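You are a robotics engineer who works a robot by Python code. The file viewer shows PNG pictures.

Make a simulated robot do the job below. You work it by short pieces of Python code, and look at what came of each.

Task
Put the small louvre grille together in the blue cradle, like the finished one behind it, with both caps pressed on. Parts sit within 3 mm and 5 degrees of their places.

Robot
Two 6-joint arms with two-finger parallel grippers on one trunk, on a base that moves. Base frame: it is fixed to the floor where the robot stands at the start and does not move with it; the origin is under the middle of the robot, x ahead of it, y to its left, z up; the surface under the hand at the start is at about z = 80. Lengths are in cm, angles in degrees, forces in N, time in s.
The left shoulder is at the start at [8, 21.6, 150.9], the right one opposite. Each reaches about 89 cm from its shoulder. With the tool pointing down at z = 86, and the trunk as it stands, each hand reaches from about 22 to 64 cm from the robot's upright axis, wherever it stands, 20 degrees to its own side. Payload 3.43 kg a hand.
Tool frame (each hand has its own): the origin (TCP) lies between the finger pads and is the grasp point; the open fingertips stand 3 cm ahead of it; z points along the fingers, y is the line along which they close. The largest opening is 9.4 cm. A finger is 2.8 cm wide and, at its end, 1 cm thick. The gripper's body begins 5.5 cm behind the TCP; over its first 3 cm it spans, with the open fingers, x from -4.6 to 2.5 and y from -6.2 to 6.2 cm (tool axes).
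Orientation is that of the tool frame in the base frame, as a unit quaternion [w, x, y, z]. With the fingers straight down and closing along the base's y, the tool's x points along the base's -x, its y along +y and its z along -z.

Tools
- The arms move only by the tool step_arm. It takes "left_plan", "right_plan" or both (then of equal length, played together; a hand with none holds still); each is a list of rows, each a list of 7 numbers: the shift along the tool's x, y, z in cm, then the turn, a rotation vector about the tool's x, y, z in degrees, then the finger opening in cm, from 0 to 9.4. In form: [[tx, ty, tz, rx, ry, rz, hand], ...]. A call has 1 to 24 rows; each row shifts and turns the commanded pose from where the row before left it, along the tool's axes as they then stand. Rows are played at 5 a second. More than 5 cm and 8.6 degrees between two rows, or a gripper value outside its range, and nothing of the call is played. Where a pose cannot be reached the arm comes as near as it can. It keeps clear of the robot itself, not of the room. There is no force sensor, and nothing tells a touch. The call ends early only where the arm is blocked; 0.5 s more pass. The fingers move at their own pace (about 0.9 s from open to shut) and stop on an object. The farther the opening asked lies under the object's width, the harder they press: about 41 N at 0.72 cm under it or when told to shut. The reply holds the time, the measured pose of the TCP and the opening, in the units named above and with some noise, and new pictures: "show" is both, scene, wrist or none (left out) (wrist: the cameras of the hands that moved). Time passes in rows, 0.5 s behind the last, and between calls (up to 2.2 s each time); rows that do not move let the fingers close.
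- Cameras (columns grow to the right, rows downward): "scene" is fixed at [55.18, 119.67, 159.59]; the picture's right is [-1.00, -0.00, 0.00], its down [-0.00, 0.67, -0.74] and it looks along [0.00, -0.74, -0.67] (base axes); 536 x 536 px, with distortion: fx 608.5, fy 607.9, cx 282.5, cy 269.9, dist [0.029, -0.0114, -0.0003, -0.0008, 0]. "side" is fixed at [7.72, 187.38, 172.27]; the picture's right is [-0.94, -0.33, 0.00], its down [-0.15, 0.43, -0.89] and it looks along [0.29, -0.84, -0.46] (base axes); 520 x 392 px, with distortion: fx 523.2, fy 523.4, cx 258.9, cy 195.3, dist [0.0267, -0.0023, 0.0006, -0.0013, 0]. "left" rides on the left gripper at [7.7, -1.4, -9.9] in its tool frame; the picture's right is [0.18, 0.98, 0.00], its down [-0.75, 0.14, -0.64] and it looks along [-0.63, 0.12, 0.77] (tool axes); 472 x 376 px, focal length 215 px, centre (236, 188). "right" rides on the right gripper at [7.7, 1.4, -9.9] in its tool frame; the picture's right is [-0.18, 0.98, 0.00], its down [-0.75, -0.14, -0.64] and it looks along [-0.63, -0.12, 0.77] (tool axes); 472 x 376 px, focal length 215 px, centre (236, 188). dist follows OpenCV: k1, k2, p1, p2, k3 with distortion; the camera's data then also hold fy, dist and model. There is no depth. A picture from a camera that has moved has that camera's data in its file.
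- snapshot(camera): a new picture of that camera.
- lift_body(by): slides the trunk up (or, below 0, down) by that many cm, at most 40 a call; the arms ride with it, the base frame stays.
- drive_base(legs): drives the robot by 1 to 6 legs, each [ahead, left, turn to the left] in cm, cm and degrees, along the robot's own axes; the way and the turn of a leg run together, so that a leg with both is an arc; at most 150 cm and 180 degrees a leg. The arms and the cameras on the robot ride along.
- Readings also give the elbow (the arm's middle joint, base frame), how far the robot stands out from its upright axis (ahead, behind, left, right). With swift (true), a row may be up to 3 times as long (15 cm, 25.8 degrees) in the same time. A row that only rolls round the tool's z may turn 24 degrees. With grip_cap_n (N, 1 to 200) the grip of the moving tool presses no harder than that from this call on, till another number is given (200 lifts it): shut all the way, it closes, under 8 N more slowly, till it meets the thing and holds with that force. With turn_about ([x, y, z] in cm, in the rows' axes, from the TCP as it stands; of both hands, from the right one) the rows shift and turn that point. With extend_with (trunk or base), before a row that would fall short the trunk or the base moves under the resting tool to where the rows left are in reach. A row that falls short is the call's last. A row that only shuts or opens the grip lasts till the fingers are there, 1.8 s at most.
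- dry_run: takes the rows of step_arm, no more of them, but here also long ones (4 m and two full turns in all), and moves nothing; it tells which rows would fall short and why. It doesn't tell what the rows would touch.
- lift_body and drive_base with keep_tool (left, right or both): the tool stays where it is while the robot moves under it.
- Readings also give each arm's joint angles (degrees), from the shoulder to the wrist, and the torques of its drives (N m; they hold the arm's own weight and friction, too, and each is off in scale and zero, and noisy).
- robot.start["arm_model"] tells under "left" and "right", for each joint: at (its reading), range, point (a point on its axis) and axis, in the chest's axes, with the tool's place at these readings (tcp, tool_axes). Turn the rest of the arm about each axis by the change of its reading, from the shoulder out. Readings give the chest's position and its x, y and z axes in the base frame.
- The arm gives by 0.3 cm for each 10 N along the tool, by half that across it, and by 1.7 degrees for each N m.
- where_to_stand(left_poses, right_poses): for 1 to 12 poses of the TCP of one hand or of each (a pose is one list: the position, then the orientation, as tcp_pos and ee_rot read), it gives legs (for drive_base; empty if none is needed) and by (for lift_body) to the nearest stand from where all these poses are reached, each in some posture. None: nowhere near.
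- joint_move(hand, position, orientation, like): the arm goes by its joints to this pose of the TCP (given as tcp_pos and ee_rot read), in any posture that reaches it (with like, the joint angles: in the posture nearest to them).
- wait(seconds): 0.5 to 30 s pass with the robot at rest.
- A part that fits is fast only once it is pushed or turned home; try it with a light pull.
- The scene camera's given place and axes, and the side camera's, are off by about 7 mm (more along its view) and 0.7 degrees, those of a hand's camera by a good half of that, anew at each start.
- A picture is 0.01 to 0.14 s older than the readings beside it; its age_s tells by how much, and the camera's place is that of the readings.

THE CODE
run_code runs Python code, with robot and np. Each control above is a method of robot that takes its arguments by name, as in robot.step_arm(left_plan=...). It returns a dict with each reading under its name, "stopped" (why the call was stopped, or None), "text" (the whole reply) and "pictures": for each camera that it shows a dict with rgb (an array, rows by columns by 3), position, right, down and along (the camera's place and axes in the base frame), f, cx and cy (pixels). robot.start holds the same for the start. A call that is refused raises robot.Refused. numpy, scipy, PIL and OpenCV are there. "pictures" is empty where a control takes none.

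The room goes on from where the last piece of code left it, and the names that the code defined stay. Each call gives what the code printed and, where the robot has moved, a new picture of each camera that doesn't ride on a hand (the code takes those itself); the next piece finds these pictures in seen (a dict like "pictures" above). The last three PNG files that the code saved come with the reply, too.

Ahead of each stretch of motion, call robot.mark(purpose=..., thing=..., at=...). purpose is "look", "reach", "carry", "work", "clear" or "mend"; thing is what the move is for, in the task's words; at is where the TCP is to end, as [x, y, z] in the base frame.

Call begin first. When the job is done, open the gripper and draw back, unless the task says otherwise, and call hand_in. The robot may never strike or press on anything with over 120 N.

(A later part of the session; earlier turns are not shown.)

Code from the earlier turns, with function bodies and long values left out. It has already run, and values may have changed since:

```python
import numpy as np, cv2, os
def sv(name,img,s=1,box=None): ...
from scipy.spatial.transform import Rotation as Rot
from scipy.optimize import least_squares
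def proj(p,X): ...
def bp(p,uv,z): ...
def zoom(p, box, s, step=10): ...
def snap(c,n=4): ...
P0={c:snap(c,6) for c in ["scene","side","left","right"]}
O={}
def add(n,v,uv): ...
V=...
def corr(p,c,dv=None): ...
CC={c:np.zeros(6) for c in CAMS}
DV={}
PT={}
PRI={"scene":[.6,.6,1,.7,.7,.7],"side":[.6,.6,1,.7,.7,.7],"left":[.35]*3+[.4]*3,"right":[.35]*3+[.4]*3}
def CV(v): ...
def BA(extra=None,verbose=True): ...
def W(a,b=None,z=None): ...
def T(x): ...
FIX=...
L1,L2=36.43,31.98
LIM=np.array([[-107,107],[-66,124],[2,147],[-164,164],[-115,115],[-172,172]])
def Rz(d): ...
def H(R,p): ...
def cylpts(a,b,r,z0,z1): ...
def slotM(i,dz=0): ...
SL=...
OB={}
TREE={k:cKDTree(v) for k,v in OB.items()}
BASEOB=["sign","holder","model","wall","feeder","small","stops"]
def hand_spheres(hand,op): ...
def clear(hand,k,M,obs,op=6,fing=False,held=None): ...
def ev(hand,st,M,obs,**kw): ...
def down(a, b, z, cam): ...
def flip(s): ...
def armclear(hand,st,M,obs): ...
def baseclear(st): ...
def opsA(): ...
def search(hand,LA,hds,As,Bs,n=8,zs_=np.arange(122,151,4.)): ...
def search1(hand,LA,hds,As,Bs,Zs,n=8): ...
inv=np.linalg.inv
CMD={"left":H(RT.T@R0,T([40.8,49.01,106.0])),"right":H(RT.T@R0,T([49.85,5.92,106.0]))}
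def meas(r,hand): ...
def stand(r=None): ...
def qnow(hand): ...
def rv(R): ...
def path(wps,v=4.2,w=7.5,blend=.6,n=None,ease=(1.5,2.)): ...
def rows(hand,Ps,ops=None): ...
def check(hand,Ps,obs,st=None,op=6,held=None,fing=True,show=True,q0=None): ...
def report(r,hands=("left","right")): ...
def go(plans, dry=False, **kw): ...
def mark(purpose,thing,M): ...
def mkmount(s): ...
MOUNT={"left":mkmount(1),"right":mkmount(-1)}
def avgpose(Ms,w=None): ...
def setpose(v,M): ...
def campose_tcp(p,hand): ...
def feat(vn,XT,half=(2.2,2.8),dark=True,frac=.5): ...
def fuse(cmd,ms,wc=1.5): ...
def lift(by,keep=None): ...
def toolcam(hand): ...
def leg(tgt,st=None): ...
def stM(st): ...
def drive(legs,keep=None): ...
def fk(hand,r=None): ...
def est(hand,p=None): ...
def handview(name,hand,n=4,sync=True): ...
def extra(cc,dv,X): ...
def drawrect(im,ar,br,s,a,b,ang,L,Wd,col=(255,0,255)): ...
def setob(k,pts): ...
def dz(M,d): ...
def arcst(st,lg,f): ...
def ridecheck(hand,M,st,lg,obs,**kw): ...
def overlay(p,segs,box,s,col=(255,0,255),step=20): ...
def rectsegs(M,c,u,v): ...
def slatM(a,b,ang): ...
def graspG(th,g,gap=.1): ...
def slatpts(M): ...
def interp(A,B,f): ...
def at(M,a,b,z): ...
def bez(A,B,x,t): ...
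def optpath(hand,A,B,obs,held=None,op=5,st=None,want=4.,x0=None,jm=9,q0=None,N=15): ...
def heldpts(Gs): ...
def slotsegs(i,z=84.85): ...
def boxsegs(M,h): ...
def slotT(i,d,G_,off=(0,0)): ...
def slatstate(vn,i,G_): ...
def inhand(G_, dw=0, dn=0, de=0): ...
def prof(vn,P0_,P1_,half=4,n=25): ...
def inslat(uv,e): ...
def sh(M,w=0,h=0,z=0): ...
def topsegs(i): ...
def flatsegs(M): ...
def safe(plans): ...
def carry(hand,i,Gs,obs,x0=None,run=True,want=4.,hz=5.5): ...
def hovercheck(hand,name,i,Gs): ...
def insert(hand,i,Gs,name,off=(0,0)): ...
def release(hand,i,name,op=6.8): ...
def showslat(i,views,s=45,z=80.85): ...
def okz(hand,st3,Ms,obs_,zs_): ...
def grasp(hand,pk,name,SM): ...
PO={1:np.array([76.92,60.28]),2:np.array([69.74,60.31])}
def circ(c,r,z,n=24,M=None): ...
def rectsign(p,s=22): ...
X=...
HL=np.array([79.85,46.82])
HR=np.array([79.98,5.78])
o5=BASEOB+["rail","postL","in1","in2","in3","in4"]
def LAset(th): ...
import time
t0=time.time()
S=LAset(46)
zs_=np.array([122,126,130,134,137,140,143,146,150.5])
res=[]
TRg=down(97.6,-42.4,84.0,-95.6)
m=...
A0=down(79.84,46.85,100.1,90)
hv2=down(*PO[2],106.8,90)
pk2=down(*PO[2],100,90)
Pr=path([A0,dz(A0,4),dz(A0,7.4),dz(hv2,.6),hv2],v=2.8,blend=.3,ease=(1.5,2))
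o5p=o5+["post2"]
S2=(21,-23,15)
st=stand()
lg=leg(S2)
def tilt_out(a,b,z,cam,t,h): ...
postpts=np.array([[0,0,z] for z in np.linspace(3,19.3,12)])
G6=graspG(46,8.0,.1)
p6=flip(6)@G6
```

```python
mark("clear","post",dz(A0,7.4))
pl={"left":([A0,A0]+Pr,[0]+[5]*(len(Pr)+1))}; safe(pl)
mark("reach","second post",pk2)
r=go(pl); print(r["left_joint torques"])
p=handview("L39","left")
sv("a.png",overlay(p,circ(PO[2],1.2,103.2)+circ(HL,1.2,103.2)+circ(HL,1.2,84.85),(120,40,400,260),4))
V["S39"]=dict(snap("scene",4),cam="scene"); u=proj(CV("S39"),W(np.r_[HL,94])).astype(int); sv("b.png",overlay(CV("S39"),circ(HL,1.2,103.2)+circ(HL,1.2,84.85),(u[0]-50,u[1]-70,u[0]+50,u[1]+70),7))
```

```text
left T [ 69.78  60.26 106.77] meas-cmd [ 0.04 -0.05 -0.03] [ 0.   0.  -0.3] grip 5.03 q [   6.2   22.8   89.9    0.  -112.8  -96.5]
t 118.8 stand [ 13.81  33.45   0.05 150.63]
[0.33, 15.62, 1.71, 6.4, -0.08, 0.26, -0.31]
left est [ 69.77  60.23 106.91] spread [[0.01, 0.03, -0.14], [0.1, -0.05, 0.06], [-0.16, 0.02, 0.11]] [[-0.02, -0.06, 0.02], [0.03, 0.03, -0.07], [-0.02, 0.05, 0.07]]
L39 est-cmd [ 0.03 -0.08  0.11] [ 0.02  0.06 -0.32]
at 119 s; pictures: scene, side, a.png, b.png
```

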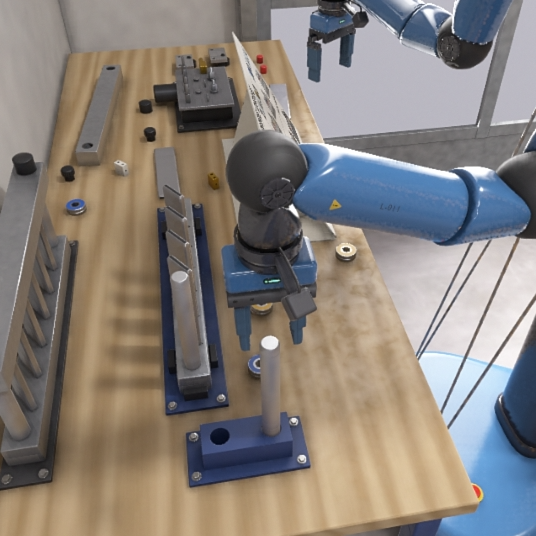

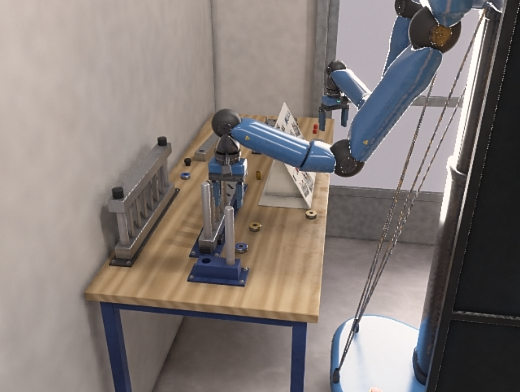

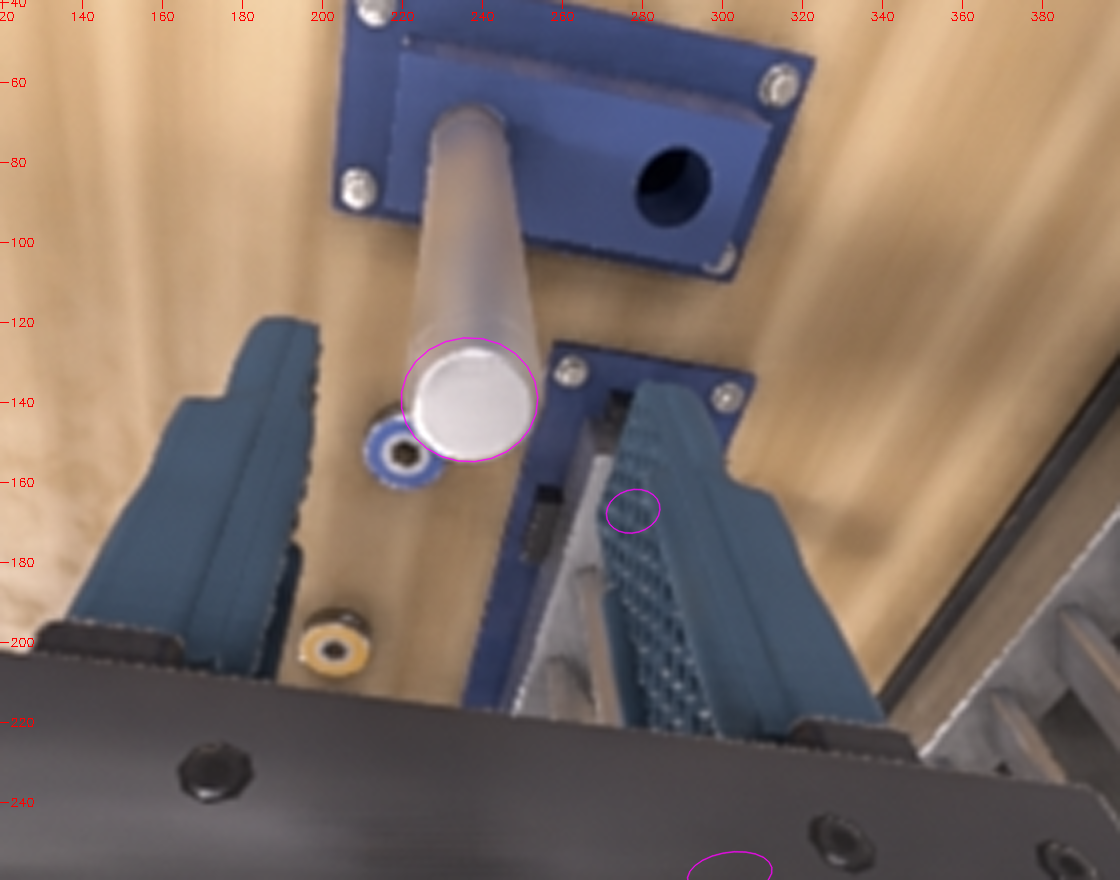

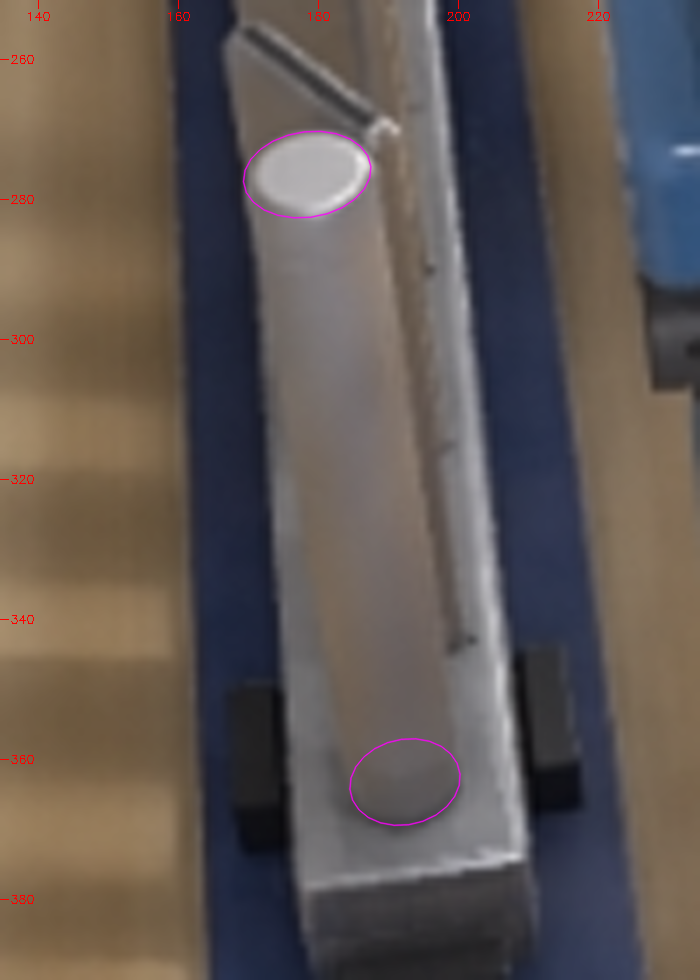

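```python
pk2=down(PO[2][0]+.08,PO[2][1]-.05,100,90)
Ps=path([CMD["left"],pk2],v=2.4,ease=(1,2)); pl={"left":(Ps+[pk2],[5]*(len(Ps)-2)+[4.4,4.0,0])}; safe(pl)
r=go(pl); print(r["left_joint torques"])
p=handview("L40","left")
Gp2=inv(V["L40"]["tcp"])@H(np.eye(3),[PO[2][0]+.08,PO[2][1]-.05,80.8]); print(Gp2.round(3))
sv("a.png",overlay(p,circ(pk2[:2,3],1.2,103.2)+circ(pk2[:2,3],1.2,85.6),(160,50,320,230),6))
A=CMD["left"].copy()
h,r_,z,t=35,50,110,20
PARKL=tilt_out(21.9+r_*np.cos(np.radians(h)),55.1+r_*np.sin(np.radians(h)),z,h+85,t,h)
Pc=path([A,dz(A,3),dz(A,6.8),interp(dz(A,6.8),PARKL,.3),PARKL],v=2.9,blend=.25,ease=(1.5,2))
check("left",Pc,o5,op=2.4,held=postpts)
go({"left":(Pc,0)},dry=True)
```

```text
left T [ 69.77  60.39 100.04] meas-cmd [-0.05  0.13  0.04] [0.44 0.37 0.11] grip 2.42 q [   6.    21.    80.1   -0.5 -101.3  -96. ]
t 120.9 stand [ 13.8   33.47   0.05 150.63]
[0.33, 15.66, 1.52, 6.92, 0.0, 0.2, -0.29]
left est [ 69.8   60.35 100.04] spread [[-0.03, 0.04, -0.0], [0.09, 0.0, -0.05], [-0.09, -0.06, 0.08]] [[-0.02, 0.08, 0.0], [0.02, -0.05, -0.03], [0.01, -0.04, 0.04]]
L40 est-cmd [-0.02  0.09  0.04] [0.47 0.29 0.11]
[[-0.002  1.     0.008 -0.242]
 [ 1.     0.002 -0.005  0.116]
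 [-0.005  0.008 -1.    19.242]
 [ 0.     0.     0.     1.   ]]
0 [ 69.8  60.3 101. ] [   6.   21.   81.   -1. -103.  -96.] (0.6, 'holder', 'held')
1 [ 69.8  60.3 103.6] [   6.   22.   85.   -1. -107.  -96.] (0.3, 'holder', 'held')
2 [ 69.8  60.4 106.3] [   6.   23.   89.   -1. -111.  -96.] (1.4, 'holder', 'held')
3 [ 69.2  62.5 107.1] [   9.   22.   92.   -1. -112.  -96.] (2.3, 'holder', 'held')
4 [ 68.4  65.2 107.5] [  12.   20.   95.   -1. -111.  -96.] (3.9, 'holder', 'held')
5 [ 67.6  67.8 107.9] [  15.   19.   97.   -2. -110.  -96.] (6.6, 'holder', 'held')
6 [ 66.8  70.5 108.2] [  18.   18.   99.   -2. -109.  -96.] (9.6, 'holder', 'held')
7 [ 66.   73.1 108.6] [  22.   17.  101.   -2. -107.  -96.] (12.6, 'holder', 'held')
8 [ 65.2  75.8 108.9] [  25.   16.  102.   -1. -105.  -96.] (15.7, 'holder', 'held')
9 [ 64.4  78.4 109.3] [  28.   16.  103.   -1. -104.  -96.] (18.9, 'holder', 'held')
10 [ 63.7  81.1 109.6] [  32.   16.  103.   -1. -102.  -95.] (22.1, 'holder', 'held')
11 [ 63.1  83.1 109.9] [  34.   16.  103.   -0. -100.  -95.] (24.5, 'holder', 'held')
12 [ 62.9  83.8 110. ] [ 35.  16. 103.  -0. -99. -95.] (25.4, 'holder', 'held')
left rows 13 clear (0.3, 'holder', 'held', 1) joint margin 3 maxD 56.5 max dq 4
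every row is in reach
at 121 s; pictures: scene, side, a.png
```

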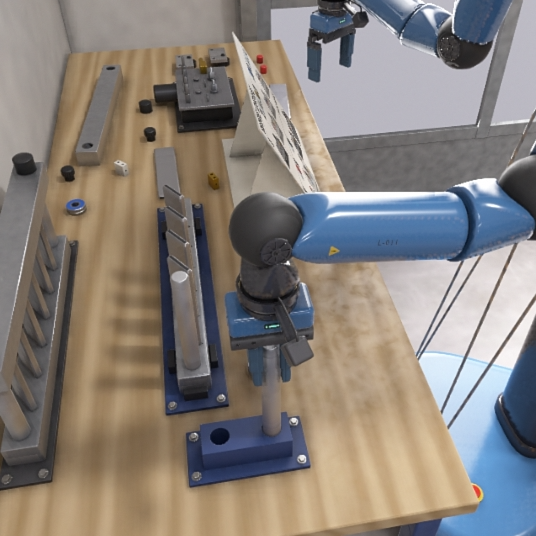

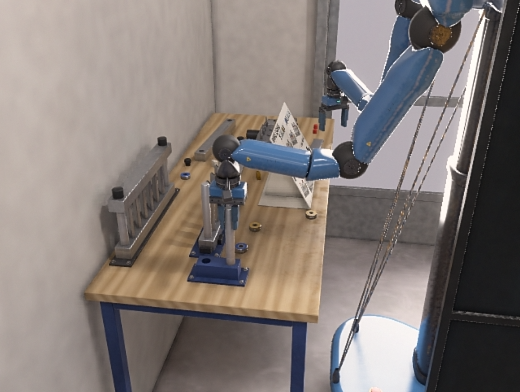

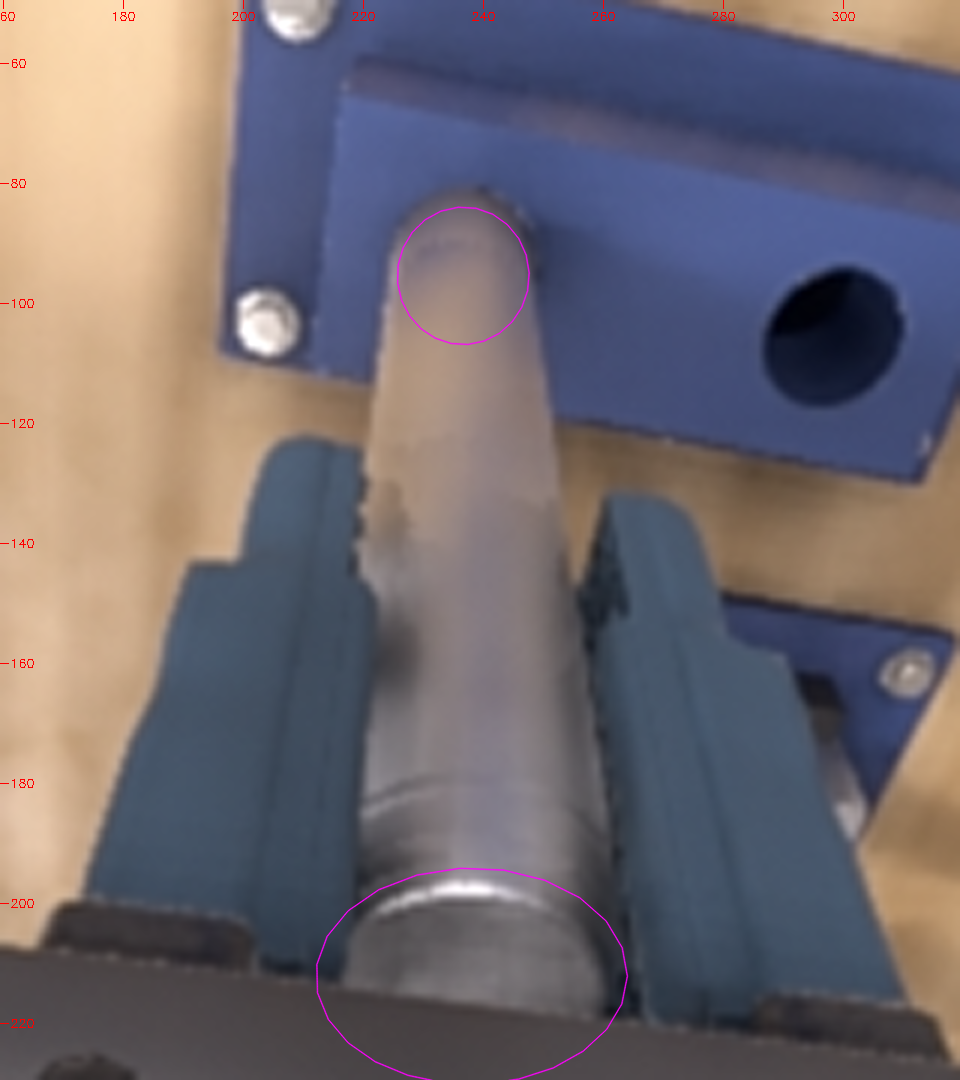

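```python
mark("carry","second post",PARKL)
r=go({"left":(Pc,0)}); print(r["left_joint torques"])
st=stand(); lg=leg(S2); print(lg)
ridecheck("left",CMD["left"],st,lg,o5,op=2.4,held=postpts); ridecheck("right",CMD["right"],st,lg,o5,op=9.4)
if not r["stopped"] and r["left_grip_width"]>2.2:
    mark("reach","slat",p6)
    r=drive([lg])
    p=handview("R2","right")
    sv("a.png",overlay(p,flatsegs(slatM(*SL[6]))+flatsegs(slatM(*SL[5]))+circ((58,-43.1),1.7,82.85)+circ((86.6,-43.9),1.7,82.85),(0,0,472,376),2.5))
```

```text
left T [ 62.98  84.03 109.84] meas-cmd [ 0.12  0.25 -0.16] [-0.02  0.08  0.07] grip 2.44 q [ 35.1  16.2 103.2   0.  -99.5 -95.1]
t 123.9 stand [ 13.8   33.48   0.05 150.63]
[0.59, 15.19, 1.24, 6.58, -0.01, 0.59, -0.36]
[-0.3, -57.1, 15.0]
left ride (8.2, 'holder', 'held', np.float64(0.5)) ends [ 55.4  38.3 110. ] base 12.1
right ride (7.0, 'sign', 'fing', np.float64(0.3)) ends [ 63.5 -65.9 101.7] base 12.1
left T [ 55.55  38.18 110.02] meas-cmd [0. 0. 0.] [0. 0. 0.] grip 2.44 q [ 35.1  16.3 103.2   0.  -99.5 -95.1]
right T [ 63.35 -66.25 101.46] meas-cmd [0. 0. 0.] [0. 0. 0.] grip 9.42 q [  55.2    5.1  104.8    0.1 -110.    -0.7]
t 127.5 stand [ 21.09 -23.1   14.94 150.52]
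[24.62, -18.59, 25.7] [52.7, 37.7, 56.5, 58.3]
right est [ 63.3  -66.25 101.53] spread [[0.05, -0.01, -0.07], [-0.08, 0.06, 0.09], [0.04, -0.08, -0.04]] [[0.02, -0.04, 0.02], [-0.02, 0.05, 0.01], [0.01, -0.01, -0.05]]
R2 est-cmd [-0.05  0.01  0.07] [-0.02  0.04 -0.02]
at 128 s; pictures: scene, side, a.png
```

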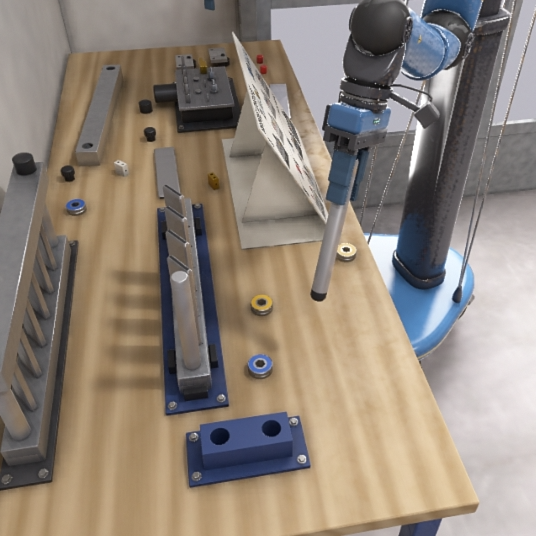

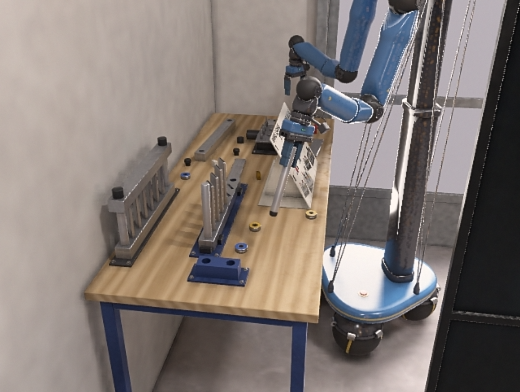

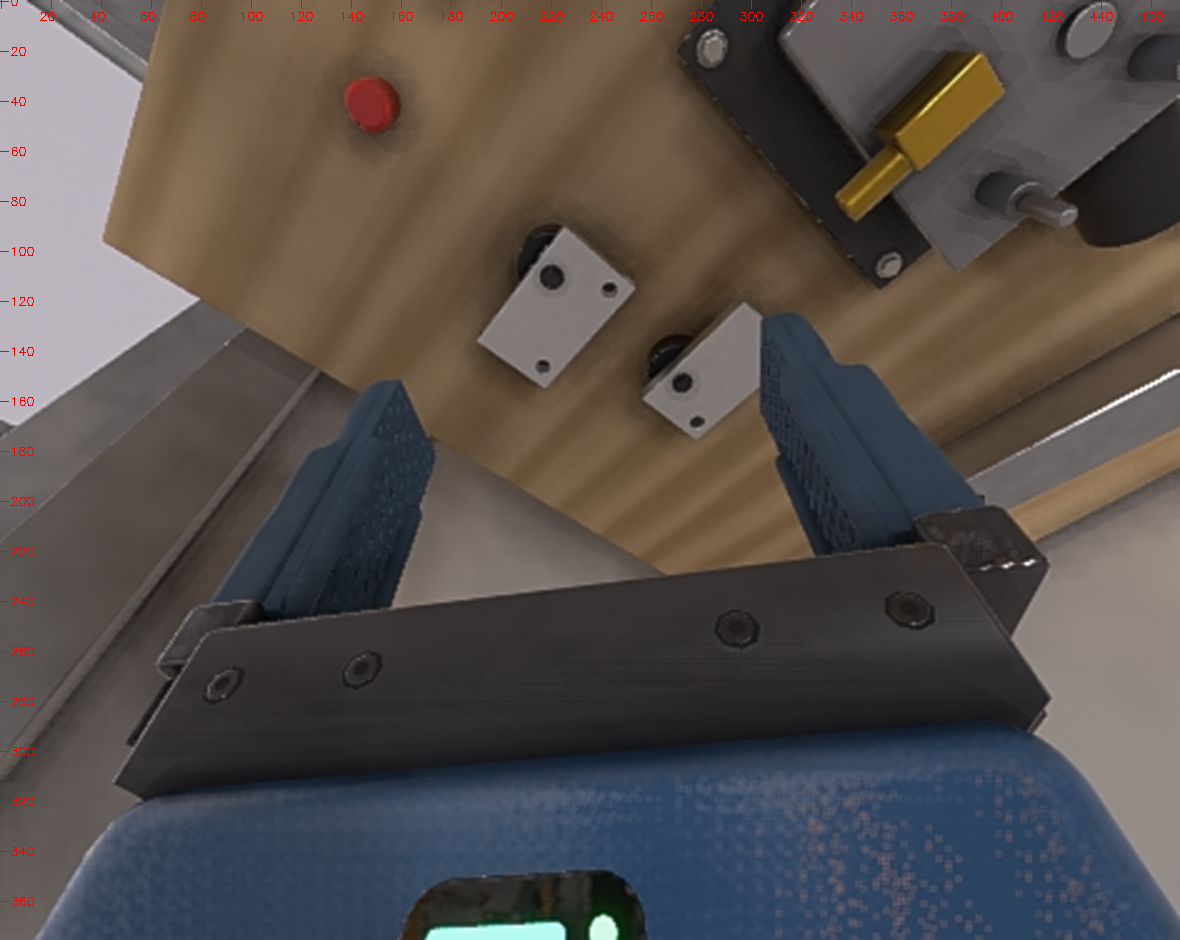

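```python
print(CC, PRI)
p=CV("R2")
for n in PT:
    uv=proj(p,PT[n])
    if 0<uv[0]<472 and 0<uv[1]<260: print(n,T(PT[n]).round(2),uv.round(1),[v for v,_ in O.get(n,[])])
sv("a.png",zoom(p,(120,110,360,200),5,10)); sv("b.png",zoom(p,(50,220,410,310),4,10)); sv("c.png",zoom(CV("L34"),(60,190,420,280),4,10))
```

```text
{'scene': array([-0.13451399,  0.33701443,  0.68583319, -0.47783183, -0.42256861, -0.31289944]), 'side': array([-0.22161877,  0.00672973,  0.07128667, -0.1873292 , -0.20135968,  0.02678387]), 'left': array([-0.13384858,  0.45722751,  0.24750872, -0.35766597,  0.16318319,  0.21243865]), 'right': array([ 0.12824735, -0.11711679, -0.00186685,  0.24118334,  0.25440544,  0.09195863])} {'scene': [0.6, 0.6, 1, 0.7, 0.7, 0.7], 'side': [0.6, 0.6, 1, 0.7, 0.7, 0.7], 'left': [0.35, 0.35, 0.35, 0.4, 0.4, 0.4], 'right': [0.35, 0.35, 0.35, 0.4, 0.4, 0.4]}
tH2 [ 95.56 -62.85  84.08] [387.7 202.9] ['scene', 'side']
tabFR [ 43.71 -83.6   80.26] [41.8 92.2] ['scene']
armH1 [ 63.34 -70.52  82.36] [214.  116.3] ['scene', 'R0']
armH2 [ 73.56 -70.58  82.36] [266.4 157.8] ['scene', 'R0']
at 128 s; pictures: a.png, b.png, c.png
```

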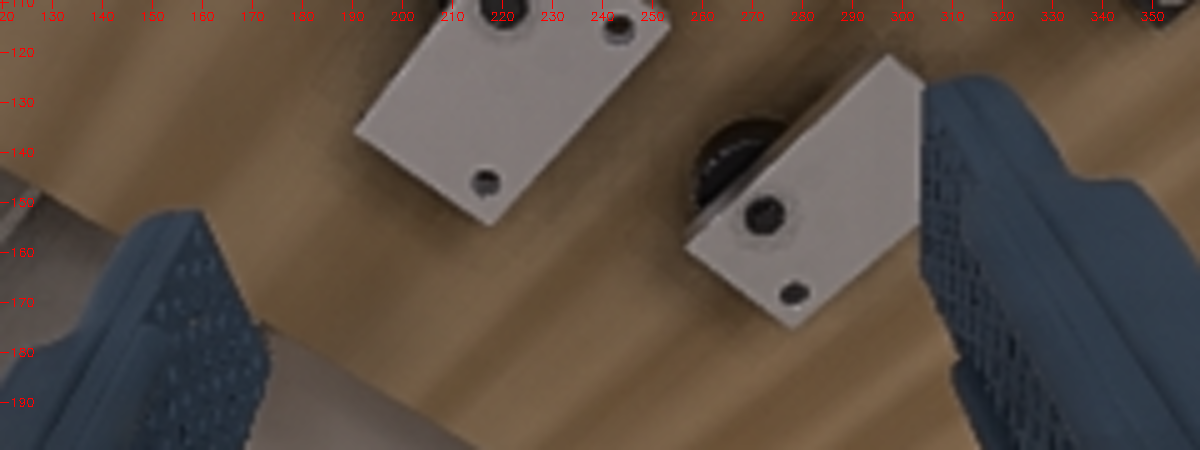

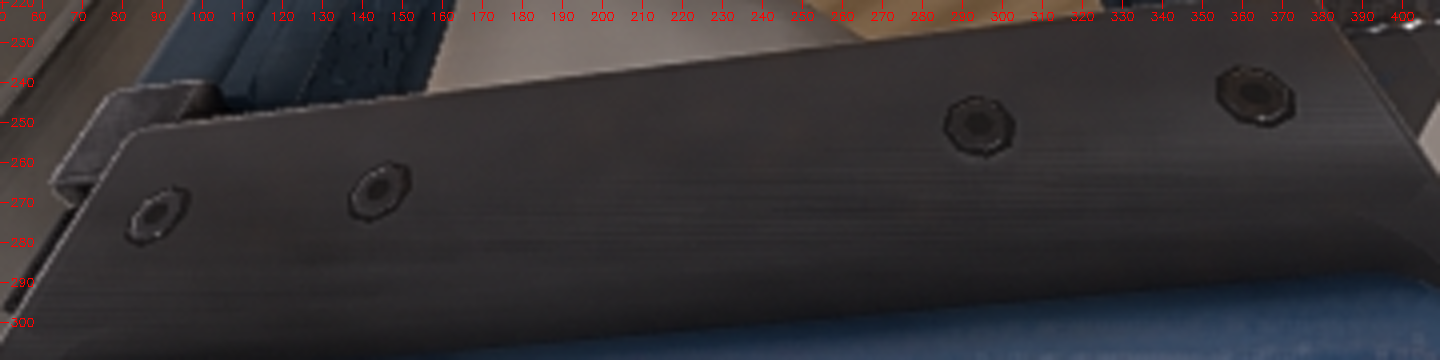

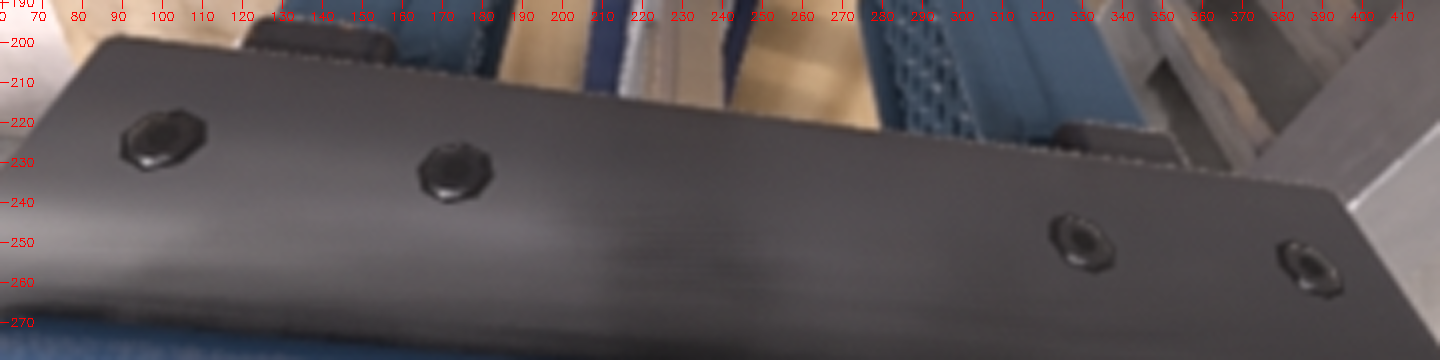

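```python
def side_by(ims): 
    h=max(i.shape[0] for i in ims); return np.hstack([np.pad(i,((0,h-i.shape[0]),(0,6),(0,0))) for i in ims])
pl_=V["L0"]; pr_=V["R2"]
tl,tr_=toolcam("left"),toolcam("right")
def fz(p,tc,y,s=14,hw=22):
    uv=proj(tc,np.array([.7,y,3.])).astype(int); im=zoom(p,(uv[0]-hw,uv[1]-hw,uv[0]+hw,uv[1]+hw),s,10)
    for x in(1.4,-1.4):
        u=(proj(tc,np.array([x,y,3.]))-[uv[0]-hw,uv[1]-hw]+.5)*s-.5; cv2.circle(im,tuple(np.round(u).astype(int)),3,(255,0,255),1)
    print(y,(uv[0]-hw,uv[1]-hw)); return im
sv("a.png",np.vstack([side_by([fz(pl_,tl,-4.7),fz(pl_,tl,4.7)]),side_by([fz(pr_,tr_,-4.7),fz(pr_,tr_,4.7)])]))
print(robot.start["left_grip_width"],robot.start["right_grip_width"])
print(len(FIX),FIX[:3])
```

```text
-4.7 (np.int64(144), np.int64(102))
4.7 (np.int64(284), np.int64(126))
-4.7 (np.int64(143), np.int64(137))
4.7 (np.int64(280), np.int64(114))
9.39 9.42
6 [('scene', array([391.5, 249.1]), array([ 40.8 ,  54.62, 103.  ]), (0.6, 1.5)), ('scene', array([317.7, 101.7]), array([ 49.87,  11.53, 103.  ]), (0.6, 1.2)), ('side', array([304.64285714, 189.35714286]), array([ 40.8 ,  54.62, 103.  ]), (0.5, 1))]
at 128 s; pictures: a.png
```

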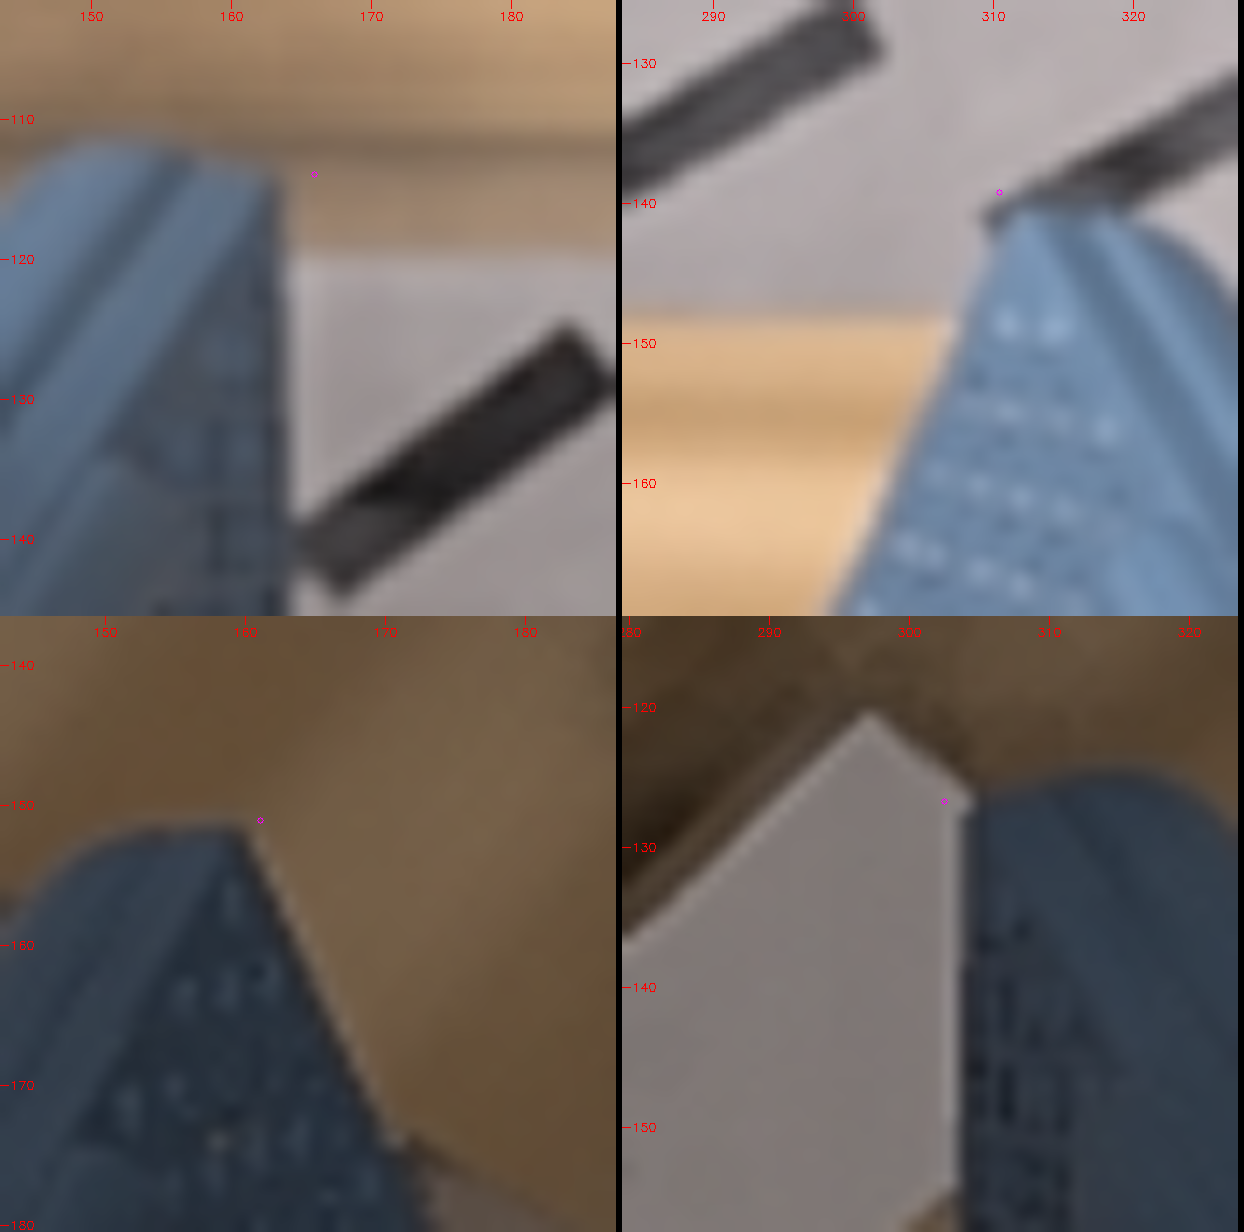

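```python
UL=np.array([(100.4,224.4),(173.4,232.6),(330.1,250.1),(387.1,256.6),(163.4,114.1),(311.1,140.2)])
UR=np.array([(88.9,273.1),(144.4,267.5),(294.4,251.0),(363.4,243.5),(160.1,151.6),(304.0,126.8)])
def tc(hand,c):
    v=dict(P0[hand],cam=hand); C=MOUNT[hand]; v["position"]=C[:3,3].copy(); v["right"],v["down"],v["along"]=C[:3,0],C[:3,1],C[:3,2]; return corr(v,c)
def gp(g): return np.array([[g[0],-g[2],g[1]],[g[0],-g[3],g[1]],[g[0],g[3],g[1]],[g[0],g[2],g[1]],[g[4],-g[5],g[6]],[g[4],g[5],g[6]]])
cl0=CC["left"].copy(); cr0=CC["right"].copy()
def fr(x):
    X=gp(x[12:])
    return np.r_[((proj(tc("left",x[:6]),X)-UL)/.3).ravel(),((proj(tc("right",x[6:12]),X)-UR)/.3).ravel(),(x[:6]-cl0)/[.04,.04,.06,.08,.08,.08],x[6:12]/PRI["right"],(x[16]-1.4)/.1,(x[18]-3)/.1]
s=least_squares(fr,np.r_[cl0,cr0,1.5,-6.5,4,2,1.4,4.8,3]); sd=np.sqrt(np.diag(np.linalg.inv(s.jac.T@s.jac)))
print(s.x.round(2)); print(sd.round(2)); print(s.fun.round(1))
GP=gp(s.x[12:]); CRfit=s.x[6:12].copy()
CC["right"]=CRfit.copy()
add("armH1","R2",(220.2,110.5)); add("armH2","R2",(272.5,152.4))
def extra2(cc,dv,X): return np.r_[extra(cc,dv,X),((proj(tc("right",cc["right"]),GP)-UR)/.4).ravel()]
saveCC={k:v.copy() for k,v in CC.items()}; savePT={k:v.copy() for k,v in PT.items()}; saveDV={k:v.copy() for k,v in DV.items()}
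BA(extra2,False)
for n in("armH1","armH2","tH1","tH2","cs1","cs5"): print(n,T(PT[n]).round(2))
```

```text
[-0.1   0.46  0.25 -0.36  0.19  0.14  0.07 -0.03 -0.05  0.44  0.47  0.03  2.43 -6.48  3.99  2.19  1.36  4.81  3.  ]
[0.02 0.04 0.06 0.08 0.07 0.05 0.03 0.04 0.06 0.14 0.13 0.08 0.06 0.06 0.05 0.03 0.06 0.04 0.09]
[-0.8  0.6  0.5  0.3  0.5 -0.2 -0.5 -1.   0.7  0.4  0.5 -0.1  0.3  1.  -0.3 -0.5 -0.  -0.1 -0.2 -0.2  0.1 -0.7  0.6  0.3  0.8 -0.  -0.  -0.   0.3 -1.   0.2 -0.1 -0.1
  1.1  1.2  0.1 -0.4  0. ]
scene [-0.2   0.31  0.68 -0.5  -0.38 -0.31] +- [0.19 0.18 0.18 0.09 0.1  0.1 ]
side [-0.29 -0.03  0.04 -0.21 -0.18  0.03] +- [0.3  0.27 0.38 0.09 0.1  0.11]
left [-0.14  0.45  0.26 -0.34  0.15  0.23] +- [0.08 0.1  0.09 0.12 0.12 0.11]
right [ 0.06 -0.03 -0.05  0.4   0.53 -0.01] +- [0.02 0.02 0.01 0.12 0.12 0.09]
L0 [ 0.01 -0.    0.03 -0.01 -0.04  0.07]
R0 [ 0.01  0.01  0.    0.01 -0.01  0.03]
L1 [-0.03  0.03  0.03  0.05 -0.03 -0.05]
L2 [ 0.04 -0.04 -0.03 -0.02 -0.01 -0.03]
L3 [ 0.03 -0.01 -0.02  0.    0.01  0.  ]
L4 [ 0.03 -0.01 -0.07  0.   -0.    0.02]
L5 [ 0.02 -0.01 -0.   -0.   -0.01  0.01]
L6 [-0.04 -0.   -0.01 -0.    0.01 -0.  ]
L7 [-0.02  0.02 -0.01  0.01  0.   -0.01]
R2 [-0.01 -0.01  0.   -0.    0.   -0.  ]
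cost 26.329319648889513
armH1 [ 63.39 -69.15  82.86]
armH2 [ 73.38 -69.09  82.86]
tH1 [ 99.53 -22.    84.05]
tH2 [ 95.49 -62.79  84.05]
cs1 [79.86 41.34 84.88]
cs5 [79.92 17.3  84.88]
at 128 s; pictures: none, as the robot has not moved
```

```python
V["S41"]=dict(snap("scene",4),cam="scene"); V["D41"]=dict(snap("side",4),cam="side")
def redblobs(p):
    im=p["rgb"].astype(int); m=((im[...,0]-im[...,1]>55)&(im[...,0]-im[...,2]>55)&(abs(im[...,1]-im[...,2])<25)).astype(np.uint8)
    n,l,st_,ce=cv2.connectedComponentsWithStats(m); return [(ce[i].round(1),st_[i]) for i in range(1,n) if st_[i,4]>8]
for v in("S41","R2","side"):
    for c,s_ in redblobs(CV(v)): print(v,c,s_,T(bp(CV(v),c,81.3)).round(1))
X=OB["small"]; m=(X[:,1]<-50)&(X[:,0]<58); print(X[m].min(0),X[m].max(0))
st=stand(); ob6=o5+["cap1","cap2","toprail"]
for th in(42,44,46):
    G_=graspG(th,8.0,.1); M=flip(6)@G_; print(th,(M@[9.1,1.7,-11.6,1]).round(1),ev("right",st,M,ob6,op=6.6),ev("right",st,dz(M,2.5),ob6,op=6.6))
    for z in(143,150.5): print("   ",z,[ev("right",st[:3]+(z,),slotM(5,d)@G_,o5,op=4.7,fing=False) for d in(0,)])
sv("a.png",overlay(CV("S41"),flatsegs(slatM(*SL[6])),(220,30,320,130),10))
```

```text
S41 [259.5  57.7] [257  55   6   7  33] [ 52.5 -68.5  81.3]
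S41 [263.3  68.9] [260  65   7   9  48] [ 52.5 -60.8  81.3]
R2 [147.4  40.7] [138  31  19  21 322] [ 52.3 -68.7  81.3]
Traceback (most recent call last):
  File "code99", line 7, in <module>
    X=OB["small"]; m=(X[:,1]<-50)&(X[:,0]<58); print(X[m].min(0),X[m].max(0))
                                                     ~~~~~~~~^^^
ValueError: zero-size array to reduction operation minimum which has no identity
at 128 s; pictures: none, as the robot has not moved
```

```python
setob("red",np.vstack([cylpts(52.4,-68.6,1.0,80,82.4),cylpts(52.5,-60.8,1.0,80,82.4)]))
setob("arms",np.vstack([cylpts(63.5,-72,3.6,80,83),cylpts(74,-69,3.6,80,83)]))
BASEOB=BASEOB+["red","arms"]; o5=BASEOB+["rail","postL","in1","in2","in3","in4"]
st=stand(); ob6=o5+["cap1","cap2","toprail"]
for th in(42,44,46):
    G_=graspG(th,8.0,.1); M=flip(6)@G_; print(th,(M@[9.1,1.7,-11.6,1]).round(1),ev("right",st,M,ob6,op=6.6),ev("right",st,dz(M,2.5),ob6,op=6.6))
    for z in(143,150.5): print("   ",z,[ev("right",st[:3]+(z,),slotM(5,d)@G_,o5,op=4.7,fing=False) for d in(0,)])
u=proj(CV("R2"),W(np.array([52.4,-68.6,81.3]))).astype(int)
sv("a.png",overlay(CV("S41"),flatsegs(slatM(*SL[6]))+circ((52.5,-60.8),1,82.4)+circ((52.5,-60.8),1,80)+circ((52.4,-68.6),1,82.4),(220,30,320,130),10))
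sv("b.png",overlay(CV("R2"),circ((52.4,-68.6),1,82.4)+circ((52.4,-68.6),1,80),(u[0]-25,u[1]-25,u[0]+25,u[1]+25),12))
sv("c.png",overlay(CV("S36"),circ(HL,.1,84),(330,0,536,200),4))
```

```text
42 [ 46.7 -65.1  85.8   1. ] {'q': array([  73.,   -8.,   75.,   25., -101., -144.]), 'D': np.float64(58.5), 'marg': 14, 'cl': (3.9, 'table', 'cam'), 'el': array([ 34., -41., 114.])} {'q': array([  73.,  -10.,   82.,   26., -106., -142.]), 'D': np.float64(56.3), 'marg': 9, 'cl': (6.3, 'red', 'cam'), 'el': array([ 33., -40., 114.])}
    143 [{'q': array([ -43.,   40.,   50.,  -23.,  -46., -148.]), 'D': np.float64(64.8), 'marg': 24, 'cl': (1.1, 'sign', 'body'), 'el': array([ 48., -20., 118.])}]
    150.5 [None]
44 [ 46.7 -65.3  85.3   1. ] {'q': array([  74.,   -6.,   73.,   26., -102., -145.]), 'D': np.float64(59.2), 'marg': 13, 'cl': (3.4, 'table', 'cam'), 'el': array([ 34., -42., 114.])} {'q': array([  74.,   -9.,   80.,   27., -107., -142.]), 'D': np.float64(57.0), 'marg': 8, 'cl': (5.8, 'red', 'cam'), 'el': array([ 33., -40., 114.])}
    143 [{'q': array([ -43.,   41.,   49.,  -22.,  -48., -149.]), 'D': np.float64(65.0), 'marg': 23, 'cl': (1.4, 'sign', 'body'), 'el': array([ 49., -20., 118.])}]
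    150.5 [None]
46 [ 46.7 -65.5  84.7   1. ] {'q': array([  75.,   -5.,   70.,   27., -103., -146.]), 'D': np.float64(59.9), 'marg': 12, 'cl': (2.8, 'table', 'cam'), 'el': array([ 35., -42., 114.])} {'q': array([  75.,   -7.,   78.,   27., -108., -143.]), 'D': np.float64(57.7), 'marg': 7, 'cl': (5.3, 'table', 'cam'), 'el': array([ 34., -41., 114.])}
    143 [{'q': array([ -42.,   42.,   48.,  -20.,  -50., -150.]), 'D': np.float64(65.2), 'marg': 22, 'cl': (1.7, 'sign', 'body'), 'el': array([ 49., -19., 119.])}]
    150.5 [None]
at 128 s; pictures: a.png, b.png, c.png
```

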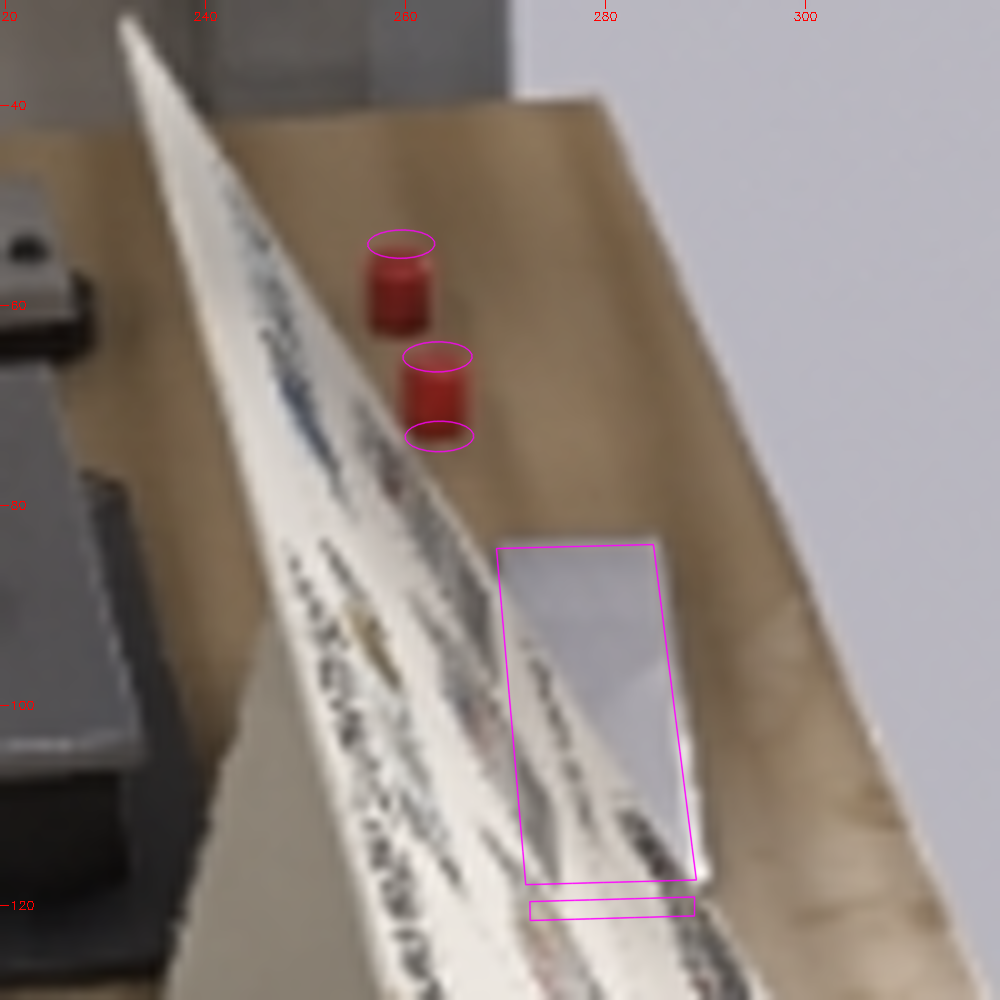

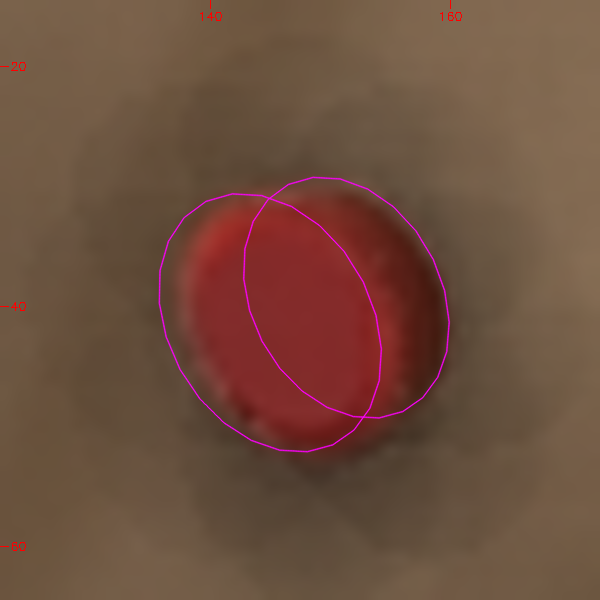

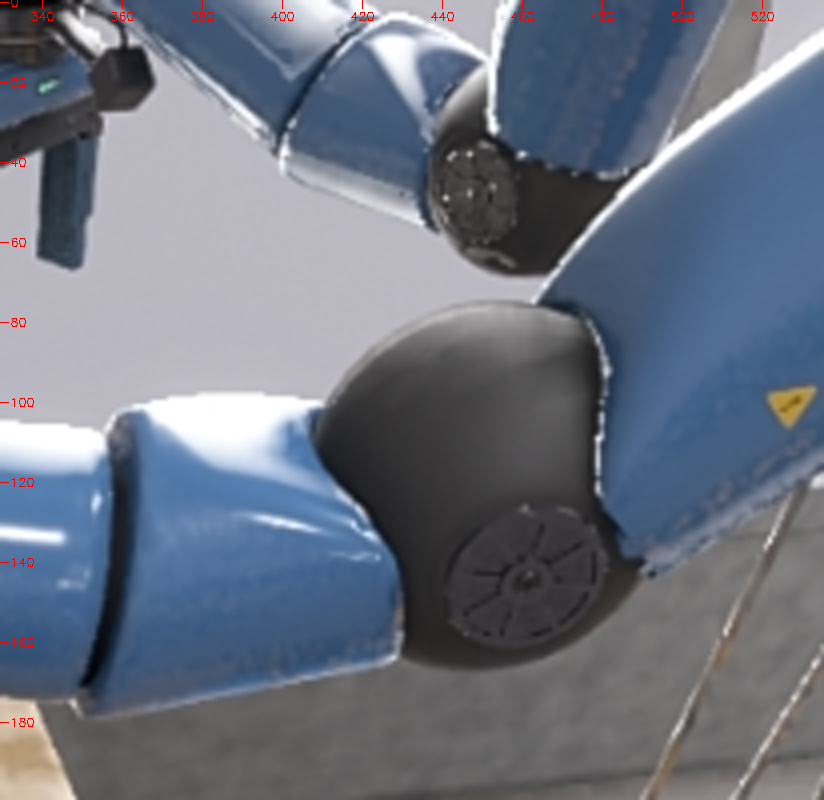

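```python
X=OB["sign"]; print(X.min(0),X.max(0),X[X[:,2]>105].min(0),X[X[:,2]>105].max(0))
c0,r0,nm=hand_spheres("right",6.8)
for th in (46,48):
  for i in(5,6):
    M=slotM(i,0)@graspG(th,8,.1); c=c0@M[:3,:3].T+M[:3,3]; d,j=TREE["sign"].query(c); d-=r0
    print(th,i,M[:3,3].round(1),[(nm[k],round(d[k],1),c[k].round(1).tolist(),X[j[k]].round(1).tolist()) for k in np.argsort(d)[:3]])
SL[6]=(51.1,-42.25,-96.8)
G6=graspG(46,8.0,.1); p6=flip(6)@G6; h6=dz(p6,2.5)
Ms=optpath("right",CMD["right"],h6,ob6+["flat6"],op=6.6,q0=qnow("right"),want=4)
Ps=path(Ms,v=3,w=8,blend=.3,ease=(1.5,2))
check("right",Ps,ob6+["flat6"],op=6.6)
go({"right":(Ps[:24],6.6)},dry=True)
sv("a.png",overlay(CV("S41"),[((49.5,16,80),(64.6,16,106.3)),((64.6,16,106.3),(64.6,-27,106.3))],(190,10,360,260),4))
```

```text
[ 49.5 -27.   80.4] [ 67.6  16.  106.3] [ 63.89767442 -27.         105.09534884] [ 64.6  16.  106.3]
46 5 [ 77.7  15.7 100. ] [('body', np.float64(1.7), [67.7, 14.8, 107.3], [64.6, 14.6, 106.3]), ('box', np.float64(2.0), [68.0, 10.8, 106.3], [64.6, 11.1, 106.3]), ('wr', np.float64(2.4), [68.8, 9.6, 111.1], [64.6, 9.7, 106.3])]
46 6 [ 77.7   9.7 100. ] [('body', np.float64(1.7), [67.7, 8.8, 107.3], [64.6, 9.0, 106.3]), ('box', np.float64(2.0), [68.0, 4.8, 106.3], [64.6, 4.7, 106.3]), ('wr', np.float64(2.4), [68.8, 3.6, 111.1], [64.6, 3.3, 106.3])]
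48 5 [ 77.7  15.8 100.1] [('body', np.float64(2.1), [67.9, 15.0, 107.7], [64.6, 15.3, 106.3]), ('box', np.float64(2.2), [68.2, 10.9, 106.7], [64.6, 11.1, 106.3]), ('wr', np.float64(3.0), [69.2, 9.8, 111.6], [64.6, 9.7, 106.3])]
48 6 [ 77.7   9.8 100.1] [('body', np.float64(2.1), [67.9, 9.0, 107.7], [64.6, 9.0, 106.3]), ('box', np.float64(2.2), [68.2, 4.9, 106.7], [64.6, 4.7, 106.3]), ('wr', np.float64(3.0), [69.2, 3.8, 111.6], [64.6, 4.0, 106.3])]
opt [-0.2 -0.8 -0.2  2.1  1.4  0.6 -1.   0.9 -0.5  4.2  0.8  0.4] 48.2
0 [ 63.  -66.  101.2] [  56.    4.  105.    1. -109.   -3.] (11.8, 'feeder', 'fing')
1 [ 62.3 -65.2 100.3] [  57.    2.  106.    4. -107.  -10.] (11.0, 'feeder', 'fing')
2 [ 61.5 -64.4  99.3] [  59.   -1.  107.    8. -105.  -18.] (10.1, 'feeder', 'fing')
3 [ 60.8 -63.4  98.3] [  60.   -3.  107.   11. -103.  -27.] (9.4, 'feeder', 'fing')
4 [ 60.  -62.4  97.4] [  62.   -5.  107.   14. -101.  -35.] (9.0, 'feeder', 'fing')
5 [ 59.3 -61.4  96.4] [  64.   -7.  107.   17. -100.  -44.] (8.9, 'feeder', 'fing')
6 [ 58.6 -60.4  95.4] [ 65.  -8. 106.  19. -99. -53.] (9.2, 'feeder', 'fing')
7 [ 57.9 -59.3  94.5] [ 66.  -9. 105.  22. -99. -62.] (8.9, 'feeder', 'fing')
8 [ 57.2 -58.3  93.5] [ 68. -10. 103.  24. -99. -71.] (7.6, 'feeder', 'fing')
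9 [ 56.4 -57.3  92.5] [ 69. -11. 101.  26. -99. -81.] (6.4, 'feeder', 'fing')
10 [ 55.6 -56.3  91.6] [  70.  -11.   99.   28. -100.  -90.] (5.7, 'feeder', 'fing')
11 [ 54.8 -55.3  90.6] [  72.  -11.   96.   29. -101.  -99.] (5.4, 'feeder', 'fing')
12 [ 53.9 -54.4  89.6] [  73.  -11.   93.   30. -102. -108.] (5.7, 'feeder', 'fing')
13 [ 53.  -53.5  88.6] [  73.  -10.   90.   30. -104. -117.] (5.2, 'flat6', 'fing')
14 [ 52.1 -52.7  87.7] [  74.  -10.   86.   29. -105. -126.] (4.1, 'flat6', 'fing')
15 [ 51.1 -52.   86.7] [  75.   -8.   82.   28. -107. -135.] (3.1, 'flat6', 'fing')
16 [ 50.3 -51.5  85.9] [  75.   -7.   79.   27. -108. -141.] (2.5, 'flat6', 'fing')
17 [ 50.  -51.4  85.7] [  75.   -7.   77.   27. -108. -144.] (2.4, 'flat6', 'fing')
right rows 18 clear (2.4, 'flat6', 'fing', 17) joint margin 6 maxD 57.8 max dq 9
every row is in reach
at 128 s; pictures: scene, side, a.png
```

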